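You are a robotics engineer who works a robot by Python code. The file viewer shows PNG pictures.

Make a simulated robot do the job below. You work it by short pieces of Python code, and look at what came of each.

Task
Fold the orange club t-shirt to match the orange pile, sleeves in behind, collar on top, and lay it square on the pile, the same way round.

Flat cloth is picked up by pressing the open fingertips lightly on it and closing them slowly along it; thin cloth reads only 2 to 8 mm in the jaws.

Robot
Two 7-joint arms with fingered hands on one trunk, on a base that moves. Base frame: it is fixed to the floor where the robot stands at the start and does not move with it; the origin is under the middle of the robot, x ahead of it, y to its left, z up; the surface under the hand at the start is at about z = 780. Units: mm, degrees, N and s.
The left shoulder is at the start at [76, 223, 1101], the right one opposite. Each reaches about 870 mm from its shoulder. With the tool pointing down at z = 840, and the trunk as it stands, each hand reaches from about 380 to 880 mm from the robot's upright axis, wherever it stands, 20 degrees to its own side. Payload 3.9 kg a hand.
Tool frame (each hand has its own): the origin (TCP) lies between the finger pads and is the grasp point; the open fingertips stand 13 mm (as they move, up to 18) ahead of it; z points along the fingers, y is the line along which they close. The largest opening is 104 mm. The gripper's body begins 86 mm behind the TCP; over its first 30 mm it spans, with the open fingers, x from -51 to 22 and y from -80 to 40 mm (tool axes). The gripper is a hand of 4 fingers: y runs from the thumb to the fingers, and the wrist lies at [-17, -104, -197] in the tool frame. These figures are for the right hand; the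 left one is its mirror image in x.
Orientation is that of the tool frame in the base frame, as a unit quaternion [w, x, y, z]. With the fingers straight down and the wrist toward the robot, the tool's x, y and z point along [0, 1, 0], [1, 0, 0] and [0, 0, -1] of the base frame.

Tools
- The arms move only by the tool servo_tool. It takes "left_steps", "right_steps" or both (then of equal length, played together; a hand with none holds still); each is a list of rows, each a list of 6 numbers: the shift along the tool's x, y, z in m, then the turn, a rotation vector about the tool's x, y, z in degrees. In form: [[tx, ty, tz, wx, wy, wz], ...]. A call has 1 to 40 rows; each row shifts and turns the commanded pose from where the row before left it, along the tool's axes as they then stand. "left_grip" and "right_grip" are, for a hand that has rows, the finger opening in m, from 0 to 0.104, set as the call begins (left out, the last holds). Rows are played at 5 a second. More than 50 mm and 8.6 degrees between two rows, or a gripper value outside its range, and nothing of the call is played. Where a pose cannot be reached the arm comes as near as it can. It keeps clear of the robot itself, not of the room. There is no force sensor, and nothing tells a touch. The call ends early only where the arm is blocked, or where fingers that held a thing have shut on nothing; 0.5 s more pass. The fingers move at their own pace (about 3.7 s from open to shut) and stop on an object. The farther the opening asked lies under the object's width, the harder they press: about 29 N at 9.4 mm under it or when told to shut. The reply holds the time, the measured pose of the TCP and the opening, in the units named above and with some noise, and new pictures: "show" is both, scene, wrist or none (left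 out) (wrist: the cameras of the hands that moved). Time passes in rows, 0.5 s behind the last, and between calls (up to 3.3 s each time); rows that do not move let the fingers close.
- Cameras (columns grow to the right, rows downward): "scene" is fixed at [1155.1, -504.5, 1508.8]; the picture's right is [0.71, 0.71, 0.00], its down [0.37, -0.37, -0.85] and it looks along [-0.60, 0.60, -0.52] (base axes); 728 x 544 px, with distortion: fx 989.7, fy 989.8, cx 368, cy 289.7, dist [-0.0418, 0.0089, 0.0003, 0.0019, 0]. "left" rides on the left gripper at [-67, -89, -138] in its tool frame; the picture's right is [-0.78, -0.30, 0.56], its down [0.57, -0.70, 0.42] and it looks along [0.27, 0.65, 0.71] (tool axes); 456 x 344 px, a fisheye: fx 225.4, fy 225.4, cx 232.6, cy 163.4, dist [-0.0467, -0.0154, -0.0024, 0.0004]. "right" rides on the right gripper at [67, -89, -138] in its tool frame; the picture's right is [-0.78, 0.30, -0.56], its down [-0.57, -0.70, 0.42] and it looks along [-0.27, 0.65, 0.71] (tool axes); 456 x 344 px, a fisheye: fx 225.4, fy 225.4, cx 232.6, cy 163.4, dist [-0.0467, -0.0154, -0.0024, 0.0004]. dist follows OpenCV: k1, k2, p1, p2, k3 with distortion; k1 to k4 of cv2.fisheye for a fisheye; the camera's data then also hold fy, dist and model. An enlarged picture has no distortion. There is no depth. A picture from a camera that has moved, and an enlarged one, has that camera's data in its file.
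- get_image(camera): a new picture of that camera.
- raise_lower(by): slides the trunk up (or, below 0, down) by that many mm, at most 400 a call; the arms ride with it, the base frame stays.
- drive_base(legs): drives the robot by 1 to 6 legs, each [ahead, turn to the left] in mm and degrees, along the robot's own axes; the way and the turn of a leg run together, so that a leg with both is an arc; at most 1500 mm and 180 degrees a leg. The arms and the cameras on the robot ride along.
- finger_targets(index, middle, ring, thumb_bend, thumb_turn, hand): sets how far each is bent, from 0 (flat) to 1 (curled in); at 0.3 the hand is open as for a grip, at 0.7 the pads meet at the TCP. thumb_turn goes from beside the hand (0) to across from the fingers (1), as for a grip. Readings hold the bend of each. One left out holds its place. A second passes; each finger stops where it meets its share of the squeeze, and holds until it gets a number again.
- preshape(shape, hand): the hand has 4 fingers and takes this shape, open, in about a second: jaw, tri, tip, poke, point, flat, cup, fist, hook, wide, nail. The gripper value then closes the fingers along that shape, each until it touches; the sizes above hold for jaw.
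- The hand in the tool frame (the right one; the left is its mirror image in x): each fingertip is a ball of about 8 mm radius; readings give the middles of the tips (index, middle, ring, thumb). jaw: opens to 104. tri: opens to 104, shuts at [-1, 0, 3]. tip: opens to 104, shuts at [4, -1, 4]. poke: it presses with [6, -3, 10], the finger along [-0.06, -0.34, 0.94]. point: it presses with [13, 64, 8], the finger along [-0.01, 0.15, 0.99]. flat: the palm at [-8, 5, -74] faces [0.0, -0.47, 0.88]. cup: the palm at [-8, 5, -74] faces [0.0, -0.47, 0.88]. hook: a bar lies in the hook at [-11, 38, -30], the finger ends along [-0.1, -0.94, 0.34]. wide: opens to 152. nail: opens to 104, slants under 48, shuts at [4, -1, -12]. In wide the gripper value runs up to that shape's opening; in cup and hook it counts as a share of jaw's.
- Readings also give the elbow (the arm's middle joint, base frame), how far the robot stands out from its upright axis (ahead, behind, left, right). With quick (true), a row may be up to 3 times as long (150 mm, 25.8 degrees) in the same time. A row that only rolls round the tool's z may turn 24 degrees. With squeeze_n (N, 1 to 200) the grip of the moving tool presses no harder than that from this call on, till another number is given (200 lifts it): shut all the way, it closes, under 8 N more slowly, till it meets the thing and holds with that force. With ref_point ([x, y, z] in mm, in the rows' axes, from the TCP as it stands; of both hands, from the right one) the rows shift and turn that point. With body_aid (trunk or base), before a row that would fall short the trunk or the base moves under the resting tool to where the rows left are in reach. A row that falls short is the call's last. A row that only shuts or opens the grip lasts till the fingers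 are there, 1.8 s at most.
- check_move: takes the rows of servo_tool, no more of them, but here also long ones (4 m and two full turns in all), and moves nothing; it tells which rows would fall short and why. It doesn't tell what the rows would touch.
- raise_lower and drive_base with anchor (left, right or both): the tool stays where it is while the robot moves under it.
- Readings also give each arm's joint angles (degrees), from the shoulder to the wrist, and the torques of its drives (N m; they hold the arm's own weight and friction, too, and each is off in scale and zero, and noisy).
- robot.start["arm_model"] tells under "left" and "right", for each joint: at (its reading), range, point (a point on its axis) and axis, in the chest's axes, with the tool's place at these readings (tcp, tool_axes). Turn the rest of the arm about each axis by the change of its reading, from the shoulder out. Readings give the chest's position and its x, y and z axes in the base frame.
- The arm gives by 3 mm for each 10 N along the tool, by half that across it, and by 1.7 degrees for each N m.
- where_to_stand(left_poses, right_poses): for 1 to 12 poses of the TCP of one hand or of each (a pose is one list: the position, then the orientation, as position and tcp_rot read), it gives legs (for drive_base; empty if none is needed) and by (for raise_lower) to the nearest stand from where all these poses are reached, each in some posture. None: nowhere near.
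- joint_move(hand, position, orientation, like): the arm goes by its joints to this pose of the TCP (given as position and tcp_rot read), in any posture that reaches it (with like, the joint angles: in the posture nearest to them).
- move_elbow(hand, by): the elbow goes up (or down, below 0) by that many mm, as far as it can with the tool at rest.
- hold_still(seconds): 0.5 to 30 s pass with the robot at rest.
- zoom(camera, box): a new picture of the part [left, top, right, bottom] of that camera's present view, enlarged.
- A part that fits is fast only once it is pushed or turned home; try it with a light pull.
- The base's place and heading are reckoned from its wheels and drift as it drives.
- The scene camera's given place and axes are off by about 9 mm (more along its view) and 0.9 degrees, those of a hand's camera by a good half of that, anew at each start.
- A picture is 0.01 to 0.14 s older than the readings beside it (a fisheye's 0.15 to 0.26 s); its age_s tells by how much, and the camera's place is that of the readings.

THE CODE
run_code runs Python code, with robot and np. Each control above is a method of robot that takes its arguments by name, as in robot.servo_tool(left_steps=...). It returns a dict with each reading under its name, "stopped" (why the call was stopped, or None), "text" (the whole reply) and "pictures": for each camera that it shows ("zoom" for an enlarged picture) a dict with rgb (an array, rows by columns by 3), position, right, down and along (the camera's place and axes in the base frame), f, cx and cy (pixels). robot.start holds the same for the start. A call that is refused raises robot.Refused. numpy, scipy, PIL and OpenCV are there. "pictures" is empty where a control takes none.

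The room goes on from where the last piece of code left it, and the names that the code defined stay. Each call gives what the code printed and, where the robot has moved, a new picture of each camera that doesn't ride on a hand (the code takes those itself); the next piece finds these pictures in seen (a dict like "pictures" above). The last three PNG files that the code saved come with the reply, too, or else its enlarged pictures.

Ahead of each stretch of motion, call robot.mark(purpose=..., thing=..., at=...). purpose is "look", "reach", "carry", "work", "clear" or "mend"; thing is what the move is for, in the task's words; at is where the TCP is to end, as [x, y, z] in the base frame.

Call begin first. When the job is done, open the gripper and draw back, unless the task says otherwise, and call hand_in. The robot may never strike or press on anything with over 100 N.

Request:
begin()

```text
The code runs in /workdir/runs/start0.
clock: 0.0
left_position: [490.3, 357.1, 1088.8]
left_tcp_rot: [0.004, 0.706, 0.708, 0.0]
left_opening: 103.6
left_shape: jaw
left_bend: [0.3, 0.3, 0.3, 0.3, 0.98]
left_fingertips: [[-12.0, 58.8, 3.0], [11.2, 60.3, 3.9], [35.5, 60.1, 0.3], [-0.2, -59.6, 0.9]]
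left_joint angles: [17.7, 76.9, 18.6, 126.8, 76.7, -96.8, 36.6]
left_joint torques: [9.22, 10.31, 7.33, -0.65, -1.02, 0.66, 0.05]
left_elbow: [145.0, 502.2, 1059.1]
right_position: [540.1, -119.1, 1027.5]
right_tcp_rot: [0.001, 0.703, 0.711, -0.001]
right_opening: 103.6
right_shape: jaw
right_bend: [0.3, 0.3, 0.3, 0.3, 0.98]
right_fingertips: [[12.2, 58.6, 3.2], [-11.0, 59.5, 4.1], [-35.4, 58.4, -0.2], [0.1, -59.8, 0.5]]
right_joint angles: [65.1, 62.3, -34.5, 109.8, -116.4, 94.0, -129.2]
right_joint torques: [12.32, 7.28, 7.37, 0.74, 0.15, -0.51, 0.18]
right_elbow: [295.2, -423.8, 1103.1]
trunk travel left (down, up): [-553.0, 387.0]
robot x, y, heading: [-1.4, 1.5, 0.2]
stands out: [620.0, 240.0, 580.0, 500.0]
chest position: [0.3, -0.1, 1100.1]
chest axes: [[1.0, 0.0, -0.0002], [0.0, 1.0, -0.0001], [0.0002, 0.0001, 1.0]]
at 0 s; pictures: scene
```

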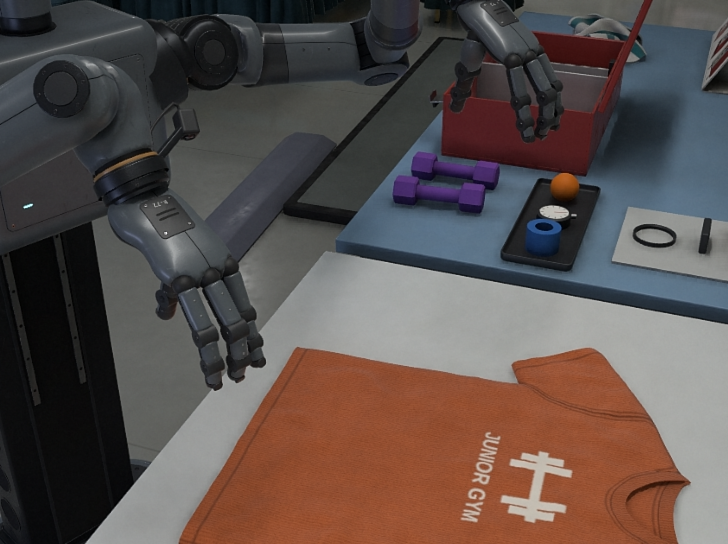

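```python
import numpy as np, cv2
from PIL import Image
print(robot.start.keys())
print(robot.start['arm_model'])
P={}
for c in ['scene','left','right']:
    r=robot.get_image(camera=c)
    p=r['pictures'][c]; P[c]=p
    print(c,{k:v for k,v in p.items() if k!='rgb'})
    Image.fromarray(p['rgb']).resize((p['rgb'].shape[1]*2,p['rgb'].shape[0]*2),Image.LANCZOS).save(c+'.png')
```

```text
dict_keys(['stopped', 'text', 'clock', 'left_position', 'left_tcp_rot', 'left_opening', 'left_shape', 'left_bend', 'left_fingertips', 'left_joint angles', 'left_joint torques', 'left_elbow', 'right_position', 'right_tcp_rot', 'right_opening', 'right_shape', 'right_bend', 'right_fingertips', 'right_joint angles', 'right_joint torques', 'right_elbow', 'trunk travel left (down, up)', 'robot x, y, heading', 'stands out', 'chest position', 'chest axes', 'pictures', 'arm_model'])
{'left': {'at': [17.75, 76.89, 18.56, 126.83, 76.72, -96.83, 36.56], 'range': [[-66.0, 170.0], [-23.0, 147.0], [-147.0, 147.0], [2.0, 144.0], [-164.0, 164.0], [-115.0, 115.0], [-172.0, 172.0]], 'point': [[69.8, 153.5, 0.1], [76.1, 222.7, 1.0], [89.4, 306.6, -16.6], [145.0, 502.0, -40.8], [224.7, 460.8, 28.0], [384.2, 374.4, 184.8], [417.6, 374.3, 141.1]], 'axis': [[0.0, -0.9553, -0.2956], [0.9524, -0.0901, 0.2914], [-0.1538, -0.9669, 0.2038], [0.5528, -0.2552, -0.7933], [-0.5633, 0.5871, -0.5814], [-0.4707, -0.8063, -0.3582], [-0.6073, 0.0016, 0.7945]], 'slides': [False, False, False, False, False, False, False], 'tcp': [490.1, 357.1, -11.0], 'tool_axes': [[-0.0032, 1.0, -0.0044], [1.0, 0.0032, 0.0068], [0.0069, -0.0044, -1.0]]}, 'right': {'at': [65.07, 62.33, -34.47, 109.75, -116.38, 94.05, -129.18], 'range': [[-66.0, 170.0], [-23.0, 147.0], [-147.0, 147.0], [2.0, 144.0], [-164.0, 164.0], [-115.0, 115.0], [-172.0, 172.0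]], 'point': [[69.8, -153.6, 0.1], [88.4, -219.6, 11.4], [143.9, -286.0, 5.0], [294.6, -424.4, 2.8], [369.1, -355.4, 52.5], [435.7, -136.5, 124.4], [468.8, -136.3, 80.5]], 'axis': [[0.0, -0.9554, 0.2955], [-0.4214, -0.2679, -0.8664], [0.6396, -0.7651, -0.0745], [-0.2916, -0.3311, 0.8974], [0.4532, 0.7784, 0.4344], [-0.6251, 0.625, -0.4676], [0.6018, 0.0045, -0.7986]], 'slides': [False, False, False, False, False, False, False], 'tcp': [540.0, -119.0, -72.2], 'tool_axes': [[-0.0097, 1.0, -0.0016], [1.0, 0.0097, 0.0], [0.0001, -0.0016, -1.0]]}}
scene {'position': array([1155.1, -504.5, 1508.8]), 'right': array([0.709 , 0.7052, 0.    ]), 'down': array([ 0.3681, -0.3701, -0.853 ]), 'along': array([-0.6015,  0.6048, -0.522 ]), 'f': 989.7, 'cx': 368.0, 'cy': 289.7, 'fy': 989.8, 'dist': array([-0.0418,  0.0089,  0.0003,  0.0019,  0.    ]), 'model': 'radial', 'age_s': 0.041}
left {'position': array([ 400.8,  290.9, 1226.9]), 'right': array([-0.2904, -0.7793, -0.5553]), 'down': array([-0.7   ,  0.5686, -0.432 ]), 'along': array([ 0.6523,  0.2633, -0.7107]), 'f': 225.4, 'cx': 232.6, 'cy': 163.4, 'fy': 225.4, 'dist': array([-0.0467, -0.0154, -0.0024,  0.0004]), 'model': 'fisheye', 'age_s': 0.219}
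right {'position': array([ 451.3,  -53. , 1165. ]), 'right': array([ 0.3036, -0.7718,  0.5587]), 'down': array([-0.6961, -0.58  , -0.4231]), 'along': array([ 0.6506, -0.2605, -0.7134]), 'f': 225.4, 'cx': 232.6, 'cy': 163.4, 'fy': 225.4, 'dist': array([-0.0467, -0.0154, -0.0024,  0.0004]), 'model': 'fisheye', 'age_s': 0.177}
at 0 s; pictures: scene.png, left.png, right.png
```

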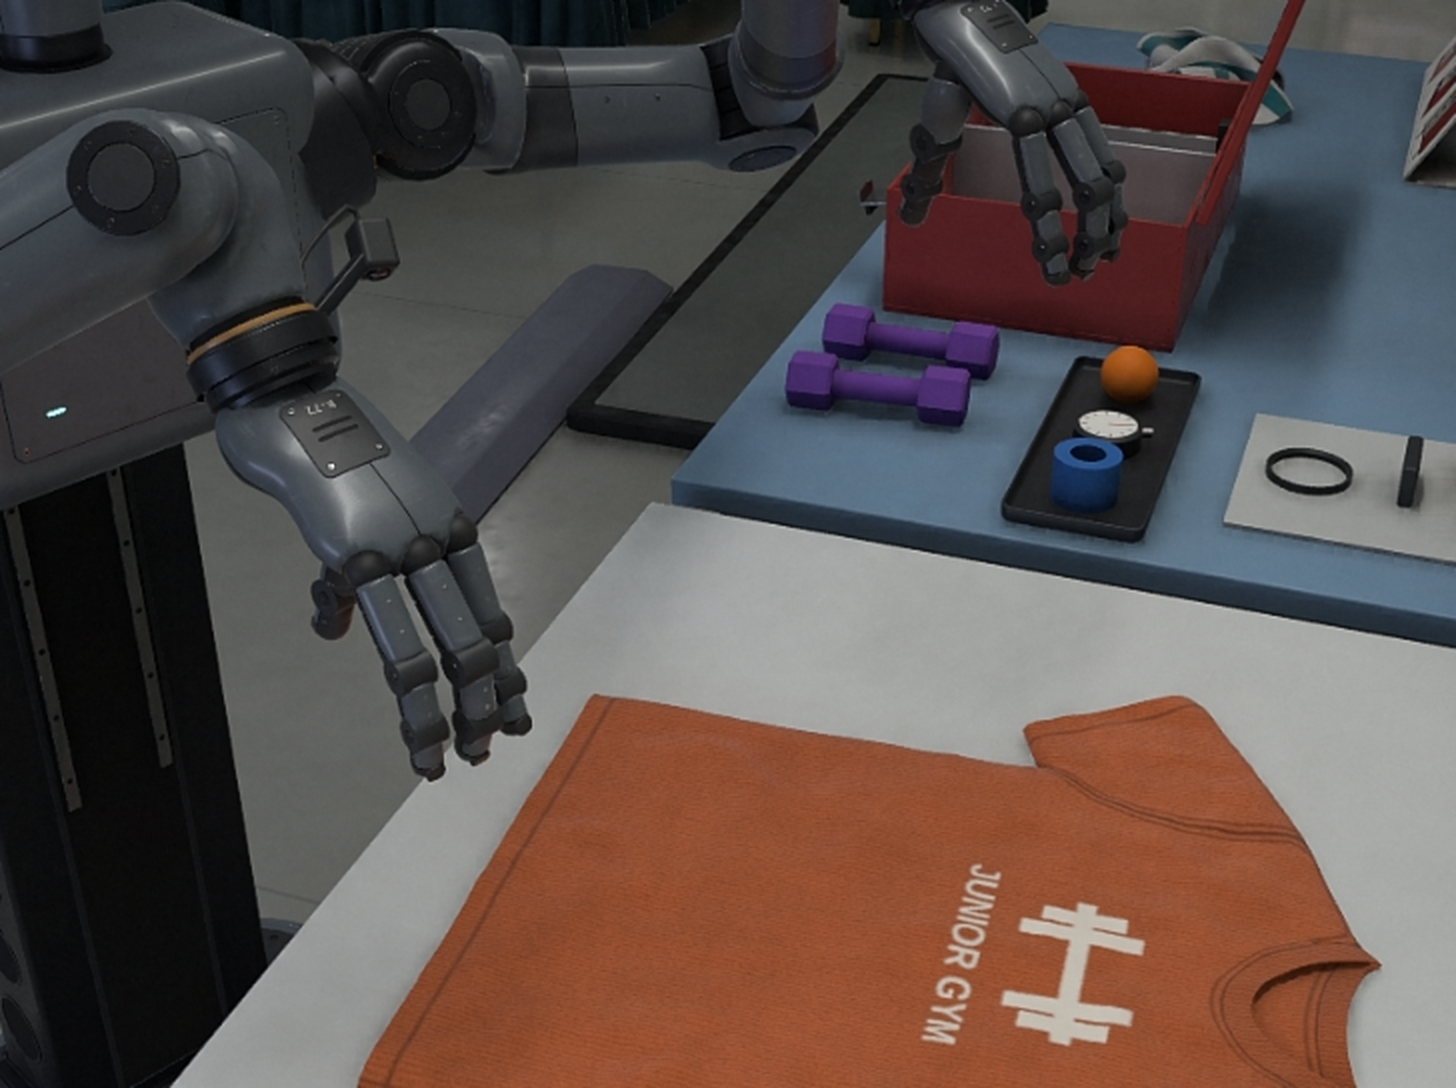

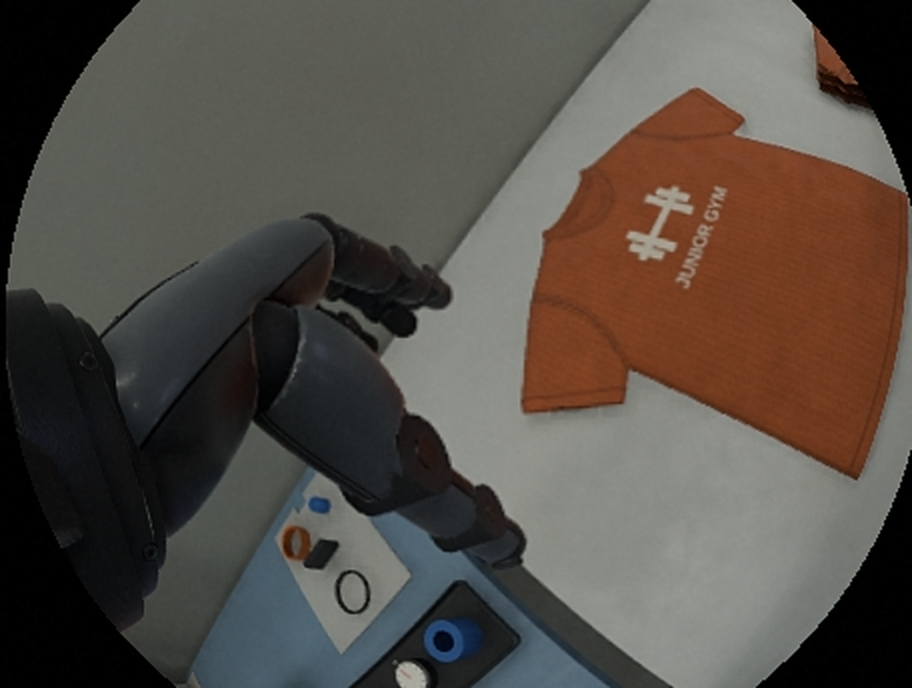

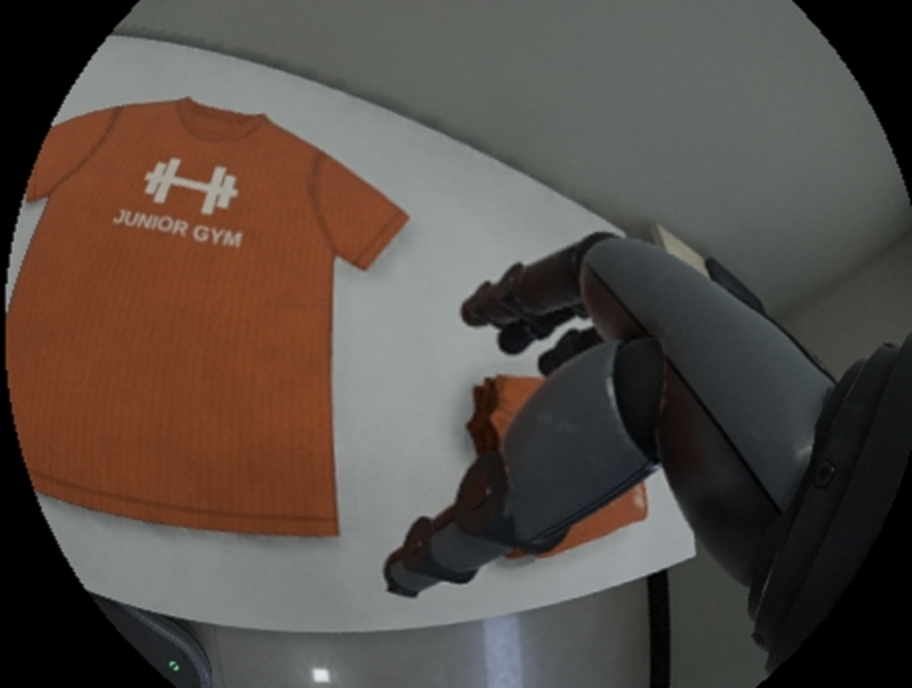

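```python
from PIL import ImageDraw
from scipy.spatial.transform import Rotation as Rot
def project(p,X):
    X=np.asarray(X,float); d=X-p['position']
    x=d@p['right']; y=d@p['down']; z=d@p['along']
    m=p.get('model',None); dist=p.get('dist',None)
    if m=='fisheye':
        r=np.hypot(x,y); th=np.arctan2(r,z)
        k=dist; td=th*(1+k[0]*th**2+k[1]*th**4+k[2]*th**6+k[3]*th**8)
        s=td/np.maximum(r,1e-9); u=x*s; v=y*s
        ok=th<1.25
    else:
        u=x/z; v=y/z; ok=z>0
        if dist is not None and np.any(dist):
            k1,k2,p1,p2,k3=dist; r2=u*u+v*v; f=1+k1*r2+k2*r2*r2+k3*r2**3
            u,v=u*f+2*p1*u*v+p2*(r2+2*u*u), v*f+p1*(r2+2*v*v)+2*p2*u*v
            ok=ok&(r2<1.0)
    return np.stack([p['cx']+p['f']*u,p['cy']+p.get('fy',p['f'])*v],-1),ok
def ray(p,uv):
    uv=np.asarray(uv,float).reshape(-1,1,2)
    K=np.array([[p['f'],0,p['cx']],[0,p.get('fy',p['f']),p['cy']],[0,0,1]])
    m=p.get('model',None)
    if m=='fisheye': n=cv2.fisheye.undistortPoints(uv,K,np.array(p['dist'],float))
    else: n=cv2.undistortPoints(uv,K,np.array(p.get('dist',np.zeros(5)) if p.get('dist',None) is not None else np.zeros(5),float))
    n=n.reshape(-1,2)
    d=n[:,:1]*p['right']+n[:,1:]*p['down']+p['along']
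    return d/np.linalg.norm(d,axis=1,keepdims=True)
def hit(p,uv,z=780):
    d=ray(p,uv); t=(z-p['position'][2])/d[:,2]
    return p['position']+d*t[:,None]
def top(p,z=780,xr=(300,1150),yr=(-750,550),s=1.0,name=None,grid=50):
    xs=np.arange(xr[1],xr[0],-1/s); ys=np.arange(yr[1],yr[0],-1/s)
    Y,X=np.meshgrid(ys,xs); W=np.stack([X,Y,np.full_like(X,z)],-1)
    uv,ok=project(p,W)
    im=cv2.remap(p['rgb'],uv[...,0].astype(np.float32),uv[...,1].astype(np.float32),cv2.INTER_CUBIC)
    im[~ok]=0
    I=Image.fromarray(im).convert('RGB')
    if grid:
        d=ImageDraw.Draw(I,'RGBA')
        for x in range(int(np.ceil(xr[0]/grid))*grid,xr[1]+1,grid):
            r=(xr[1]-x)*s; d.line([(0,r),(I.size[0],r)],fill=(0,255,255,90 if x%100==0 else 40)); d.text((2,r),str(x),fill=(255,255,0,255))
        for y in range(int(np.ceil(yr[0]/grid))*grid,yr[1]+1,grid):
            c=(yr[1]-y)*s; d.line([(c,0),(c,I.size[1])],fill=(0,255,255,90 if y%100==0 else 40)); d.text((c+2,2),str(y),fill=(255,255,0,255))
    if name: I.save(name)
    return I
for c in P: top(P[c],name='top_'+c+'.png')
```

```text
at 0 s; pictures: top_scene.png, top_left.png, top_right.png
```

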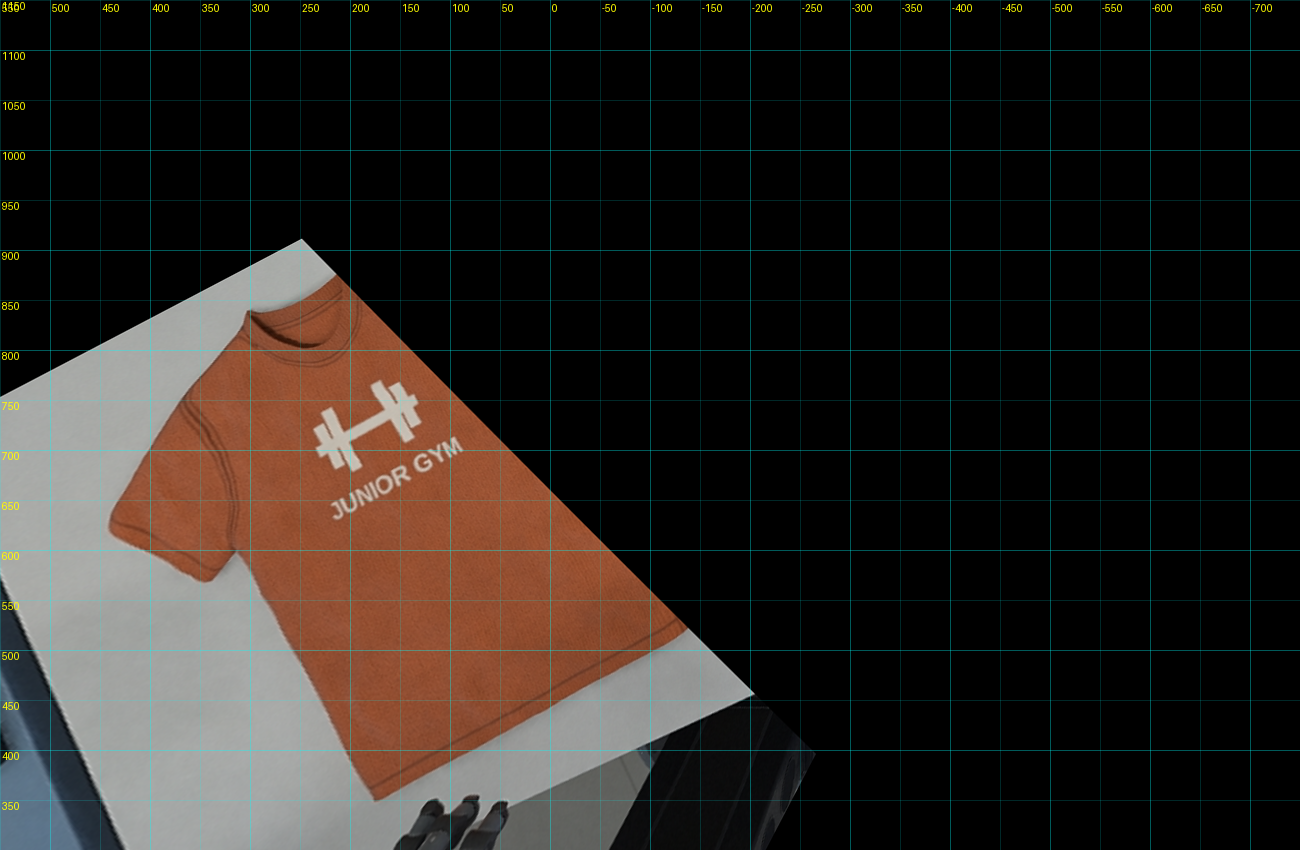

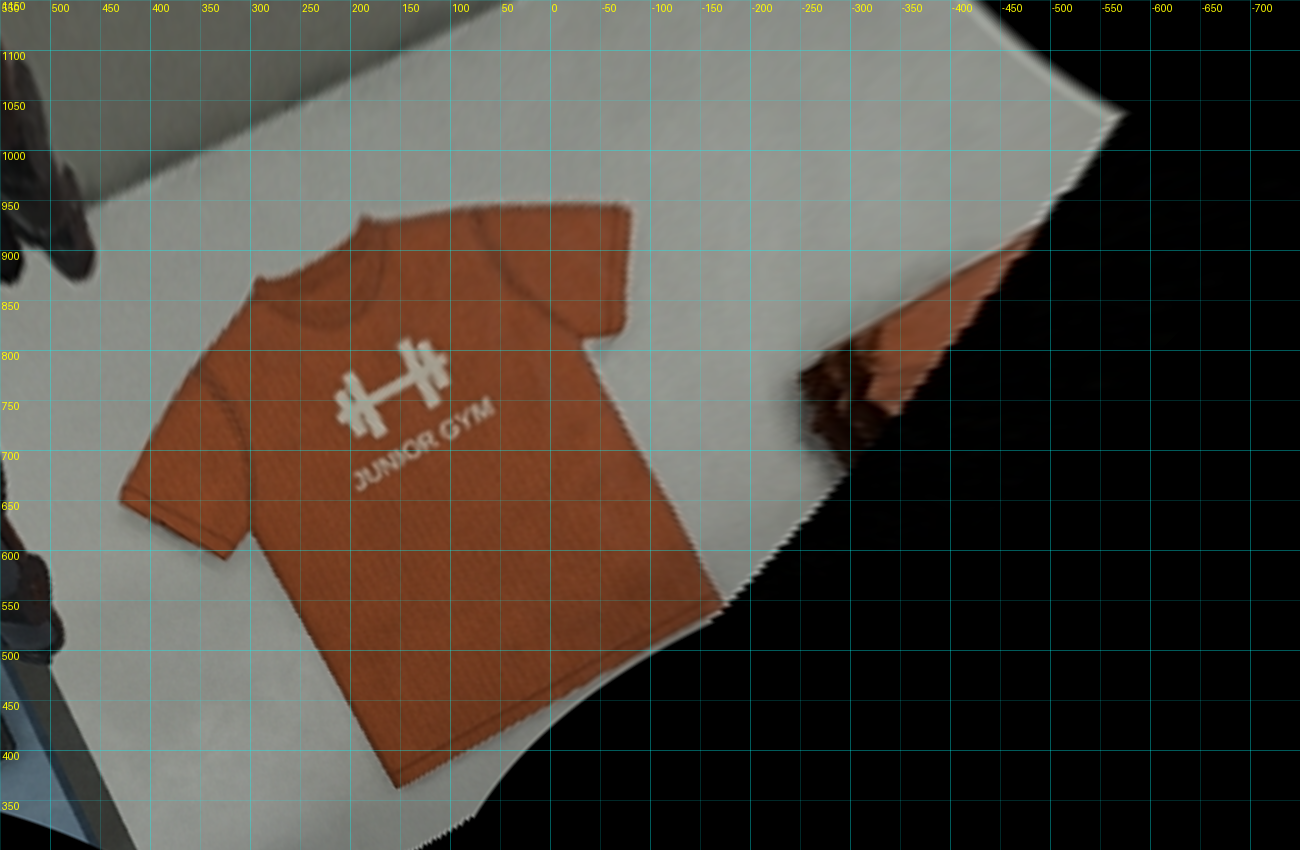

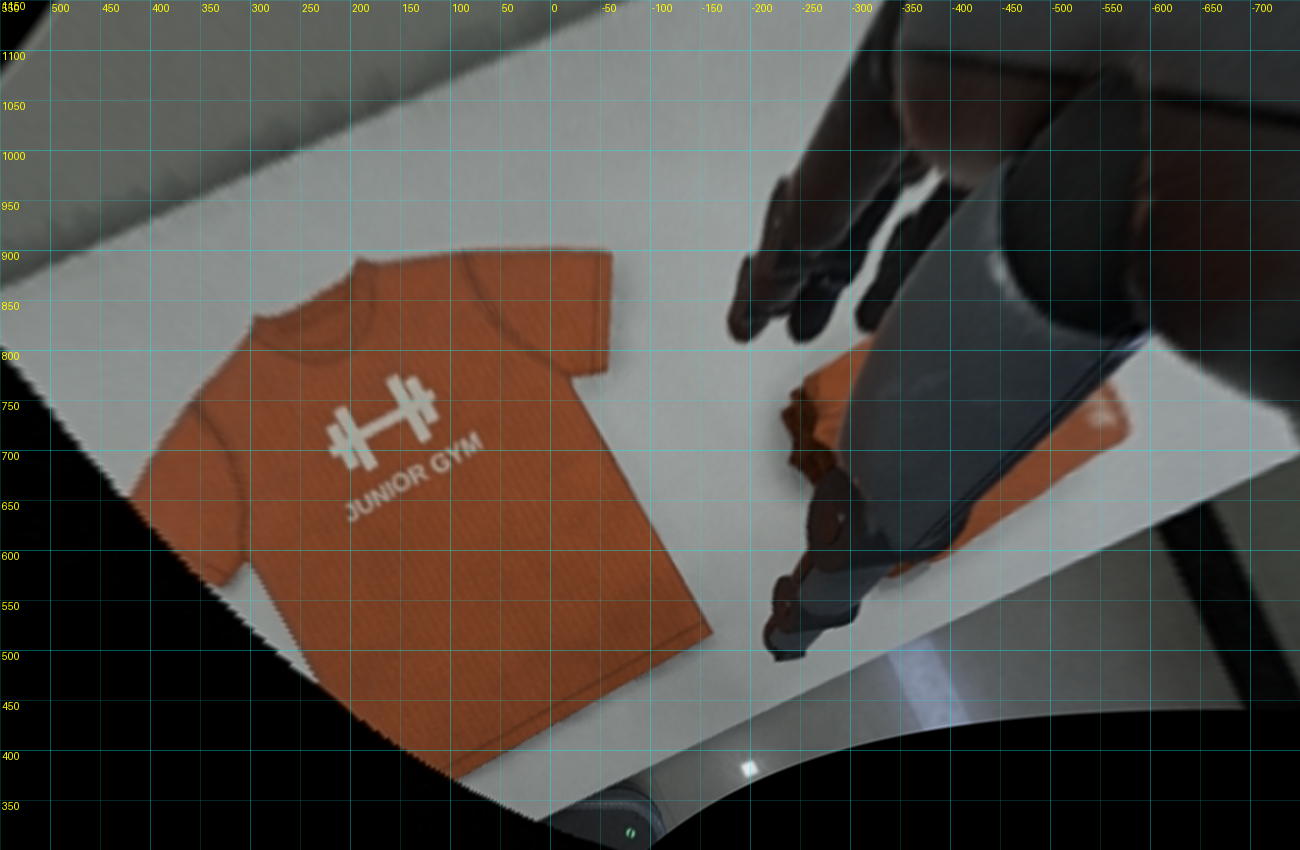

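```python
r=robot.zoom(camera='right',box=[215,160,355,300]); z1=r['pictures']['zoom']; Image.fromarray(z1['rgb']).save('z1.png'); print({k:v for k,v in z1.items() if k!='rgb'}, z1['rgb'].shape)
r=robot.zoom(camera='left',box=[380,0,456,70]); z2=r['pictures']['zoom']; Image.fromarray(z2['rgb']).save('z2.png')
r=robot.zoom(camera='scene',box=[480,320,728,544]); z3=r['pictures']['zoom']; Image.fromarray(z3['rgb']).save('z3.png')
```

```text
{'position': array([ 451.3,  -53. , 1165. ]), 'right': array([ 0.3036, -0.7718,  0.5587]), 'down': array([-0.6961, -0.58  , -0.4231]), 'along': array([ 0.6506, -0.2605, -0.7134]), 'f': 527.7, 'cx': 51.7, 'cy': 8.8, 'age_s': 0.177} (456, 456, 3)
at 0 s; pictures: z1.png, z2.png, z3.png
```

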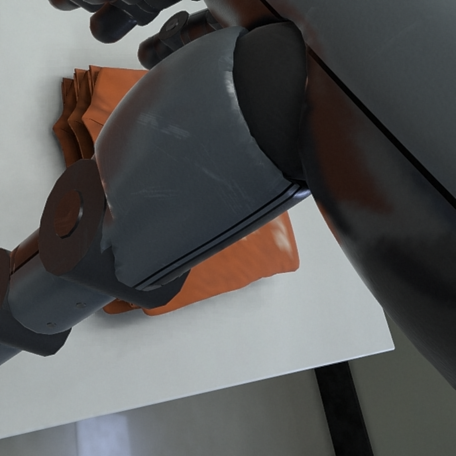

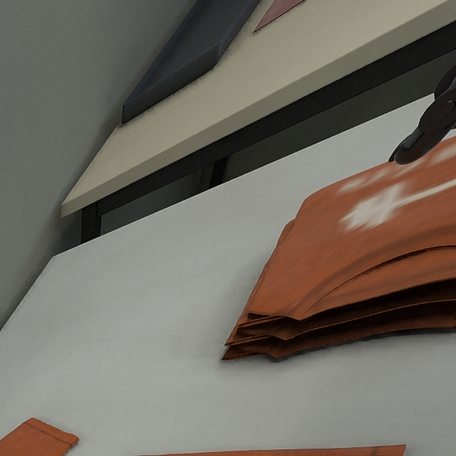

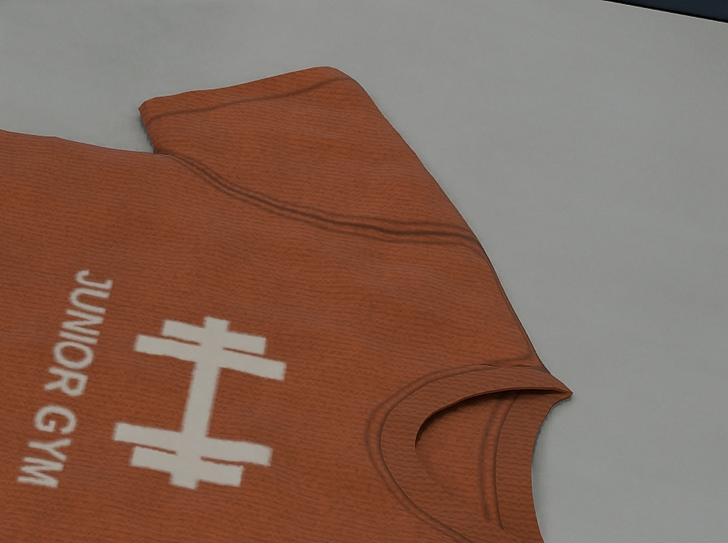

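```python
def zoom(cam,box,name=None):
    r=robot.zoom(camera=cam,box=[int(b) for b in box]); z=r['pictures']['zoom']
    if name: Image.fromarray(z['rgb']).resize((z['rgb'].shape[1]*2,z['rgb'].shape[0]*2),Image.LANCZOS).save(name)
    return z
za=zoom('left',[396,0,456,60],'za.png'); print({k:v for k,v in za.items() if k!='rgb'})
zb=zoom('left',[250,0,456,250],'zb.png'); print({k:v for k,v in zb.items() if k!='rgb'})
zc=zoom('right',[0,20,260,300],'zc.png'); print({k:v for k,v in zc.items() if k!='rgb'})
```

```text
{'position': array([ 400.8,  290.9, 1226.9]), 'right': array([-0.2904, -0.7793, -0.5553]), 'down': array([-0.7   ,  0.5686, -0.432 ]), 'along': array([ 0.6523,  0.2633, -0.7107]), 'f': 310.7, 'cx': -210.5, 'cy': 666.1, 'age_s': 0.219}
{'position': array([ 400.8,  290.9, 1226.9]), 'right': array([-0.2904, -0.7793, -0.5553]), 'down': array([-0.7   ,  0.5686, -0.432 ]), 'along': array([ 0.6523,  0.2633, -0.7107]), 'f': 106.3, 'cx': 227.8, 'cy': 227.8, 'age_s': 0.219}
{'position': array([ 451.3,  -53. , 1165. ]), 'right': array([ 0.3036, -0.7718,  0.5587]), 'down': array([-0.6961, -0.58  , -0.4231]), 'along': array([ 0.6506, -0.2605, -0.7134]), 'f': 106.3, 'cx': 227.8, 'cy': 227.8, 'age_s': 0.177}
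at 0 s; pictures: za.png, zb.png, zc.png
```

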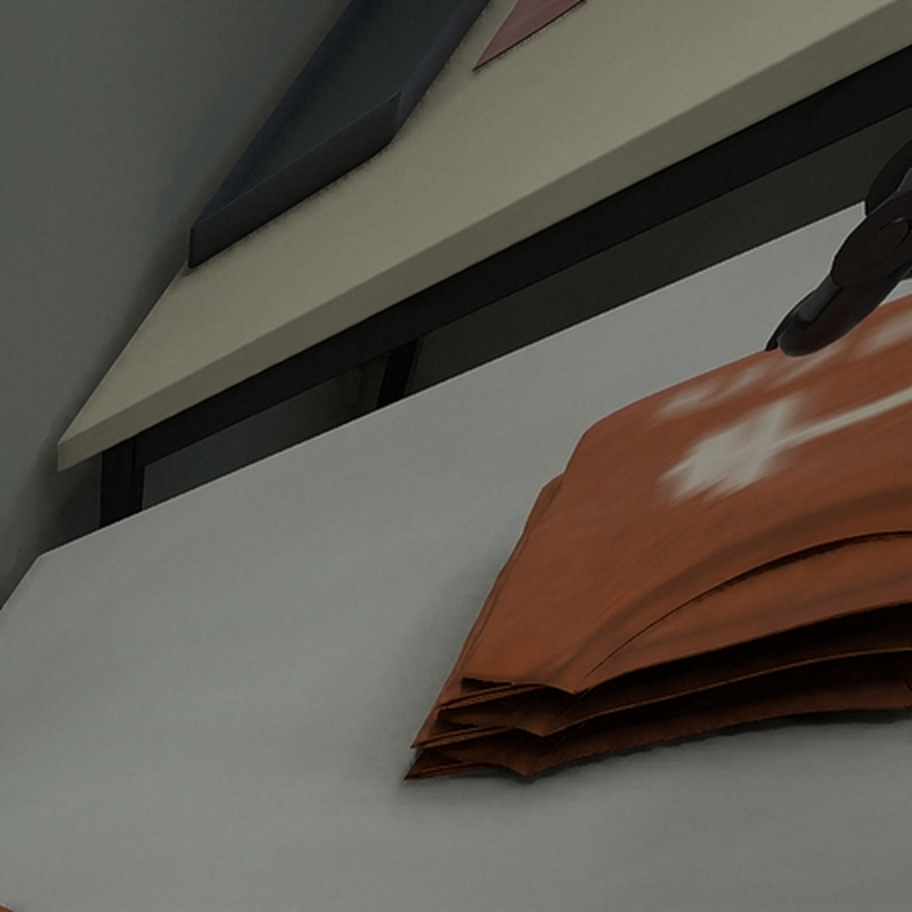

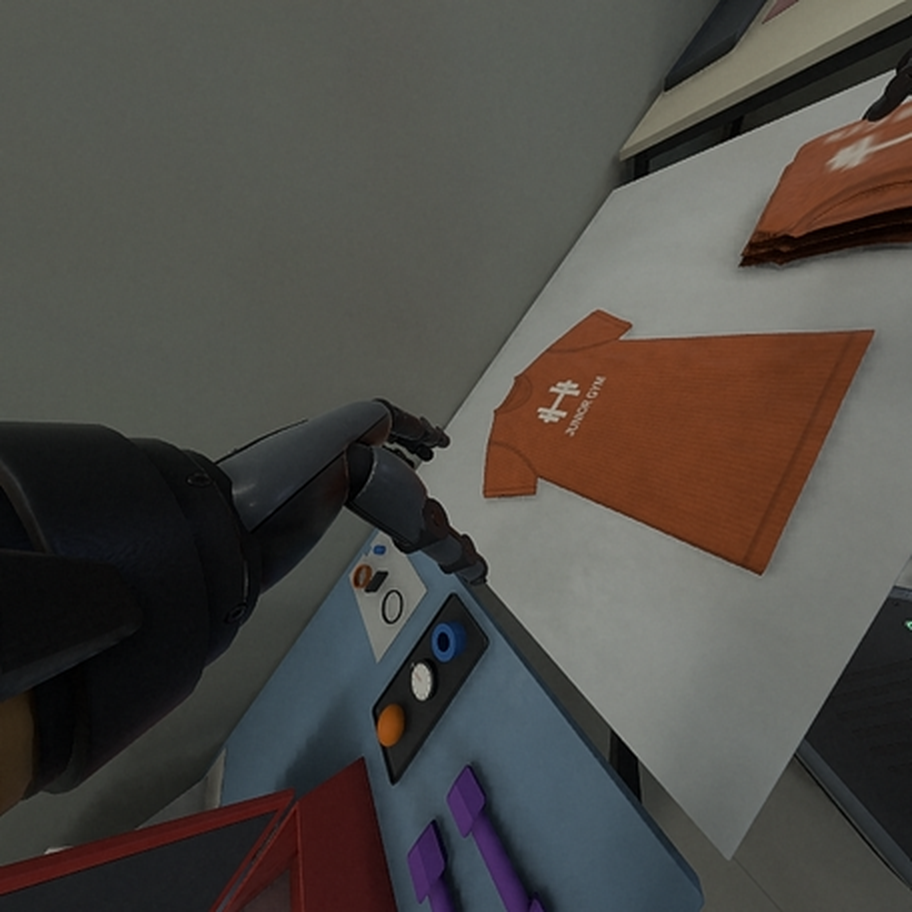

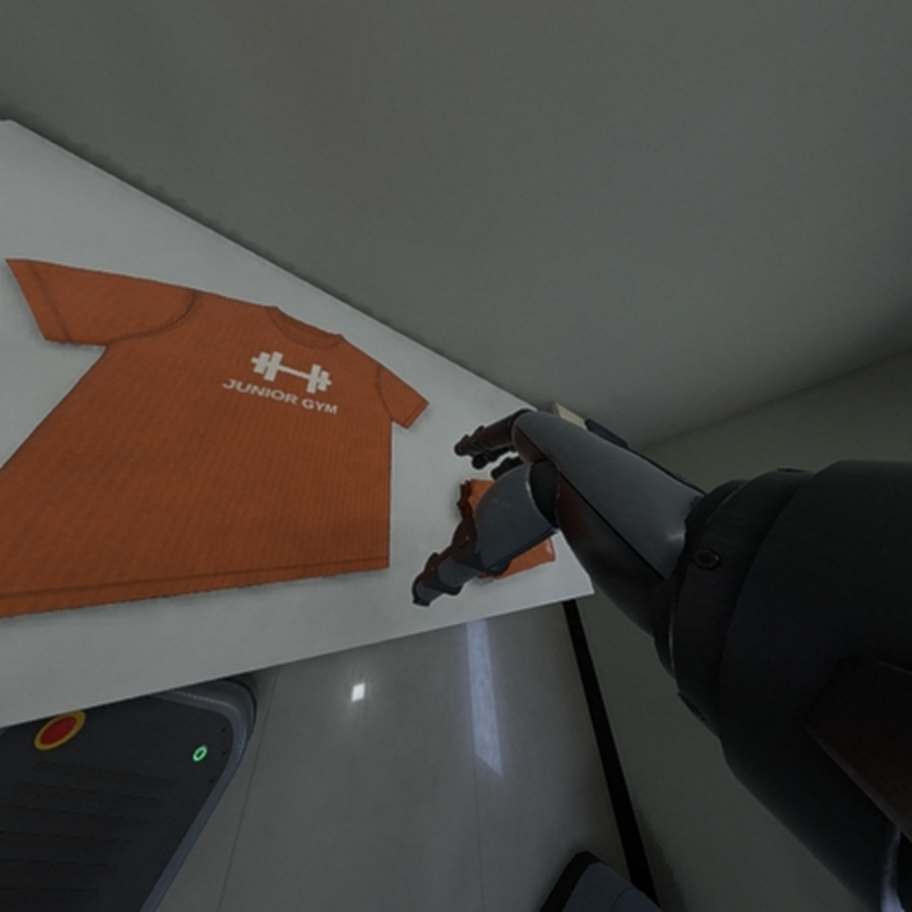

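```python
TH=np.radians(25.5)
U=np.array([np.cos(TH),np.sin(TH),0]); V=np.array([-np.sin(TH),np.cos(TH),0]); Z=np.array([0,0,1.])
def W(u,v,z): return u*U+v*V+z*Z
def uvz(X): X=np.asarray(X,float); return np.stack([X@U,X@V,X@Z],-1)
def grid_pts(z,ur,vr,s):
    us=ur[1]-np.arange(int((ur[1]-ur[0])*s))/s; vs=vr[1]-np.arange(int((vr[1]-vr[0])*s))/s
    Vv,Uu=np.meshgrid(vs,us); return Uu[...,None]*U+Vv[...,None]*V+z*Z
def draw_grid(im,ur,vr,s,grid=50):
    I=Image.fromarray(im).convert('RGB'); d=ImageDraw.Draw(I,'RGBA')
    for x in range(int(np.ceil(ur[0]/grid))*grid,int(ur[1])+1,grid):
        r=(ur[1]-x)*s; d.line([(0,r),(I.size[0],r)],fill=(0,255,255,80 if x%100==0 else 35)); d.text((2,r),str(x),fill=(255,255,0,255))
    for y in range(int(np.ceil(vr[0]/grid))*grid,int(vr[1])+1,grid):
        c=(vr[1]-y)*s; d.line([(c,0),(c,I.size[1])],fill=(0,255,255,80 if y%100==0 else 35)); d.text((c+2,2),str(y),fill=(255,255,0,255))
    return I
def tiles(cam,z,ur,vr,size=110):
    p=robot.get_image(camera=cam)['pictures'][cam]
    H,Wd=p['rgb'].shape[:2]
    uv,ok=project(p,grid_pts(z,ur,vr,0.1)); uv=uv[ok]
    uv=uv[(uv[:,0]>=0)&(uv[:,0]<Wd)&(uv[:,1]>=0)&(uv[:,1]<H)]
    T=[p]
    if len(uv)==0: return T
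    lo=uv.min(0); hi=uv.max(0); st=size*0.85
    for x in np.arange(lo[0]-4,hi[0],st):
        for y in np.arange(lo[1]-4,hi[1],st):
            x0=int(np.clip(x,0,Wd-size)); y0=int(np.clip(y,0,H-size))
            if ((uv[:,0]>=x0)&(uv[:,0]<x0+size)&(uv[:,1]>=y0)&(uv[:,1]<y0+size)).any():
                T.append(zoom(cam,[x0,y0,x0+size,y0+size]))
    return T
def mosaic(T,z,ur,vr,s=1.5,name=None,fix=None,grid=50):
    G=grid_pts(z,ur,vr,s); out=np.zeros(G.shape[:2]+(3,),np.uint8); best=np.zeros(G.shape[:2])
    for i,p in enumerate(T):
        q=fix(p) if fix else p
        uv,ok=project(q,G); H,Wd=p['rgb'].shape[:2]
        m=np.minimum(np.minimum(uv[...,0],Wd-1-uv[...,0]),np.minimum(uv[...,1],H-1-uv[...,1]))
        sc=np.where(ok&(m>0),(p['f'] if 'model' not in p else 1)*(1+np.minimum(m,30)/100),0)
        im=cv2.remap(p['rgb'],uv[...,0].astype(np.float32),uv[...,1].astype(np.float32),cv2.INTER_LINEAR)
        k=sc>best; out[k]=im[k]; best[k]=sc[k]
    if name: draw_grid(out,ur,vr,s,grid).save(name)
    return out
ur,vr=(280,1030),(-620,280)
T0={c:tiles(c,780,ur,vr,size=110 if c!='scene' else 270) for c in ['scene','left','right']}
M0={c:mosaic(T0[c],780,ur,vr,1.5,'m_'+c+'.png') for c in T0}
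print({c:len(T0[c]) for c in T0})
```

```text
{'scene': 7, 'left': 17, 'right': 13}
at 0 s; pictures: m_scene.png, m_left.png, m_right.png
```

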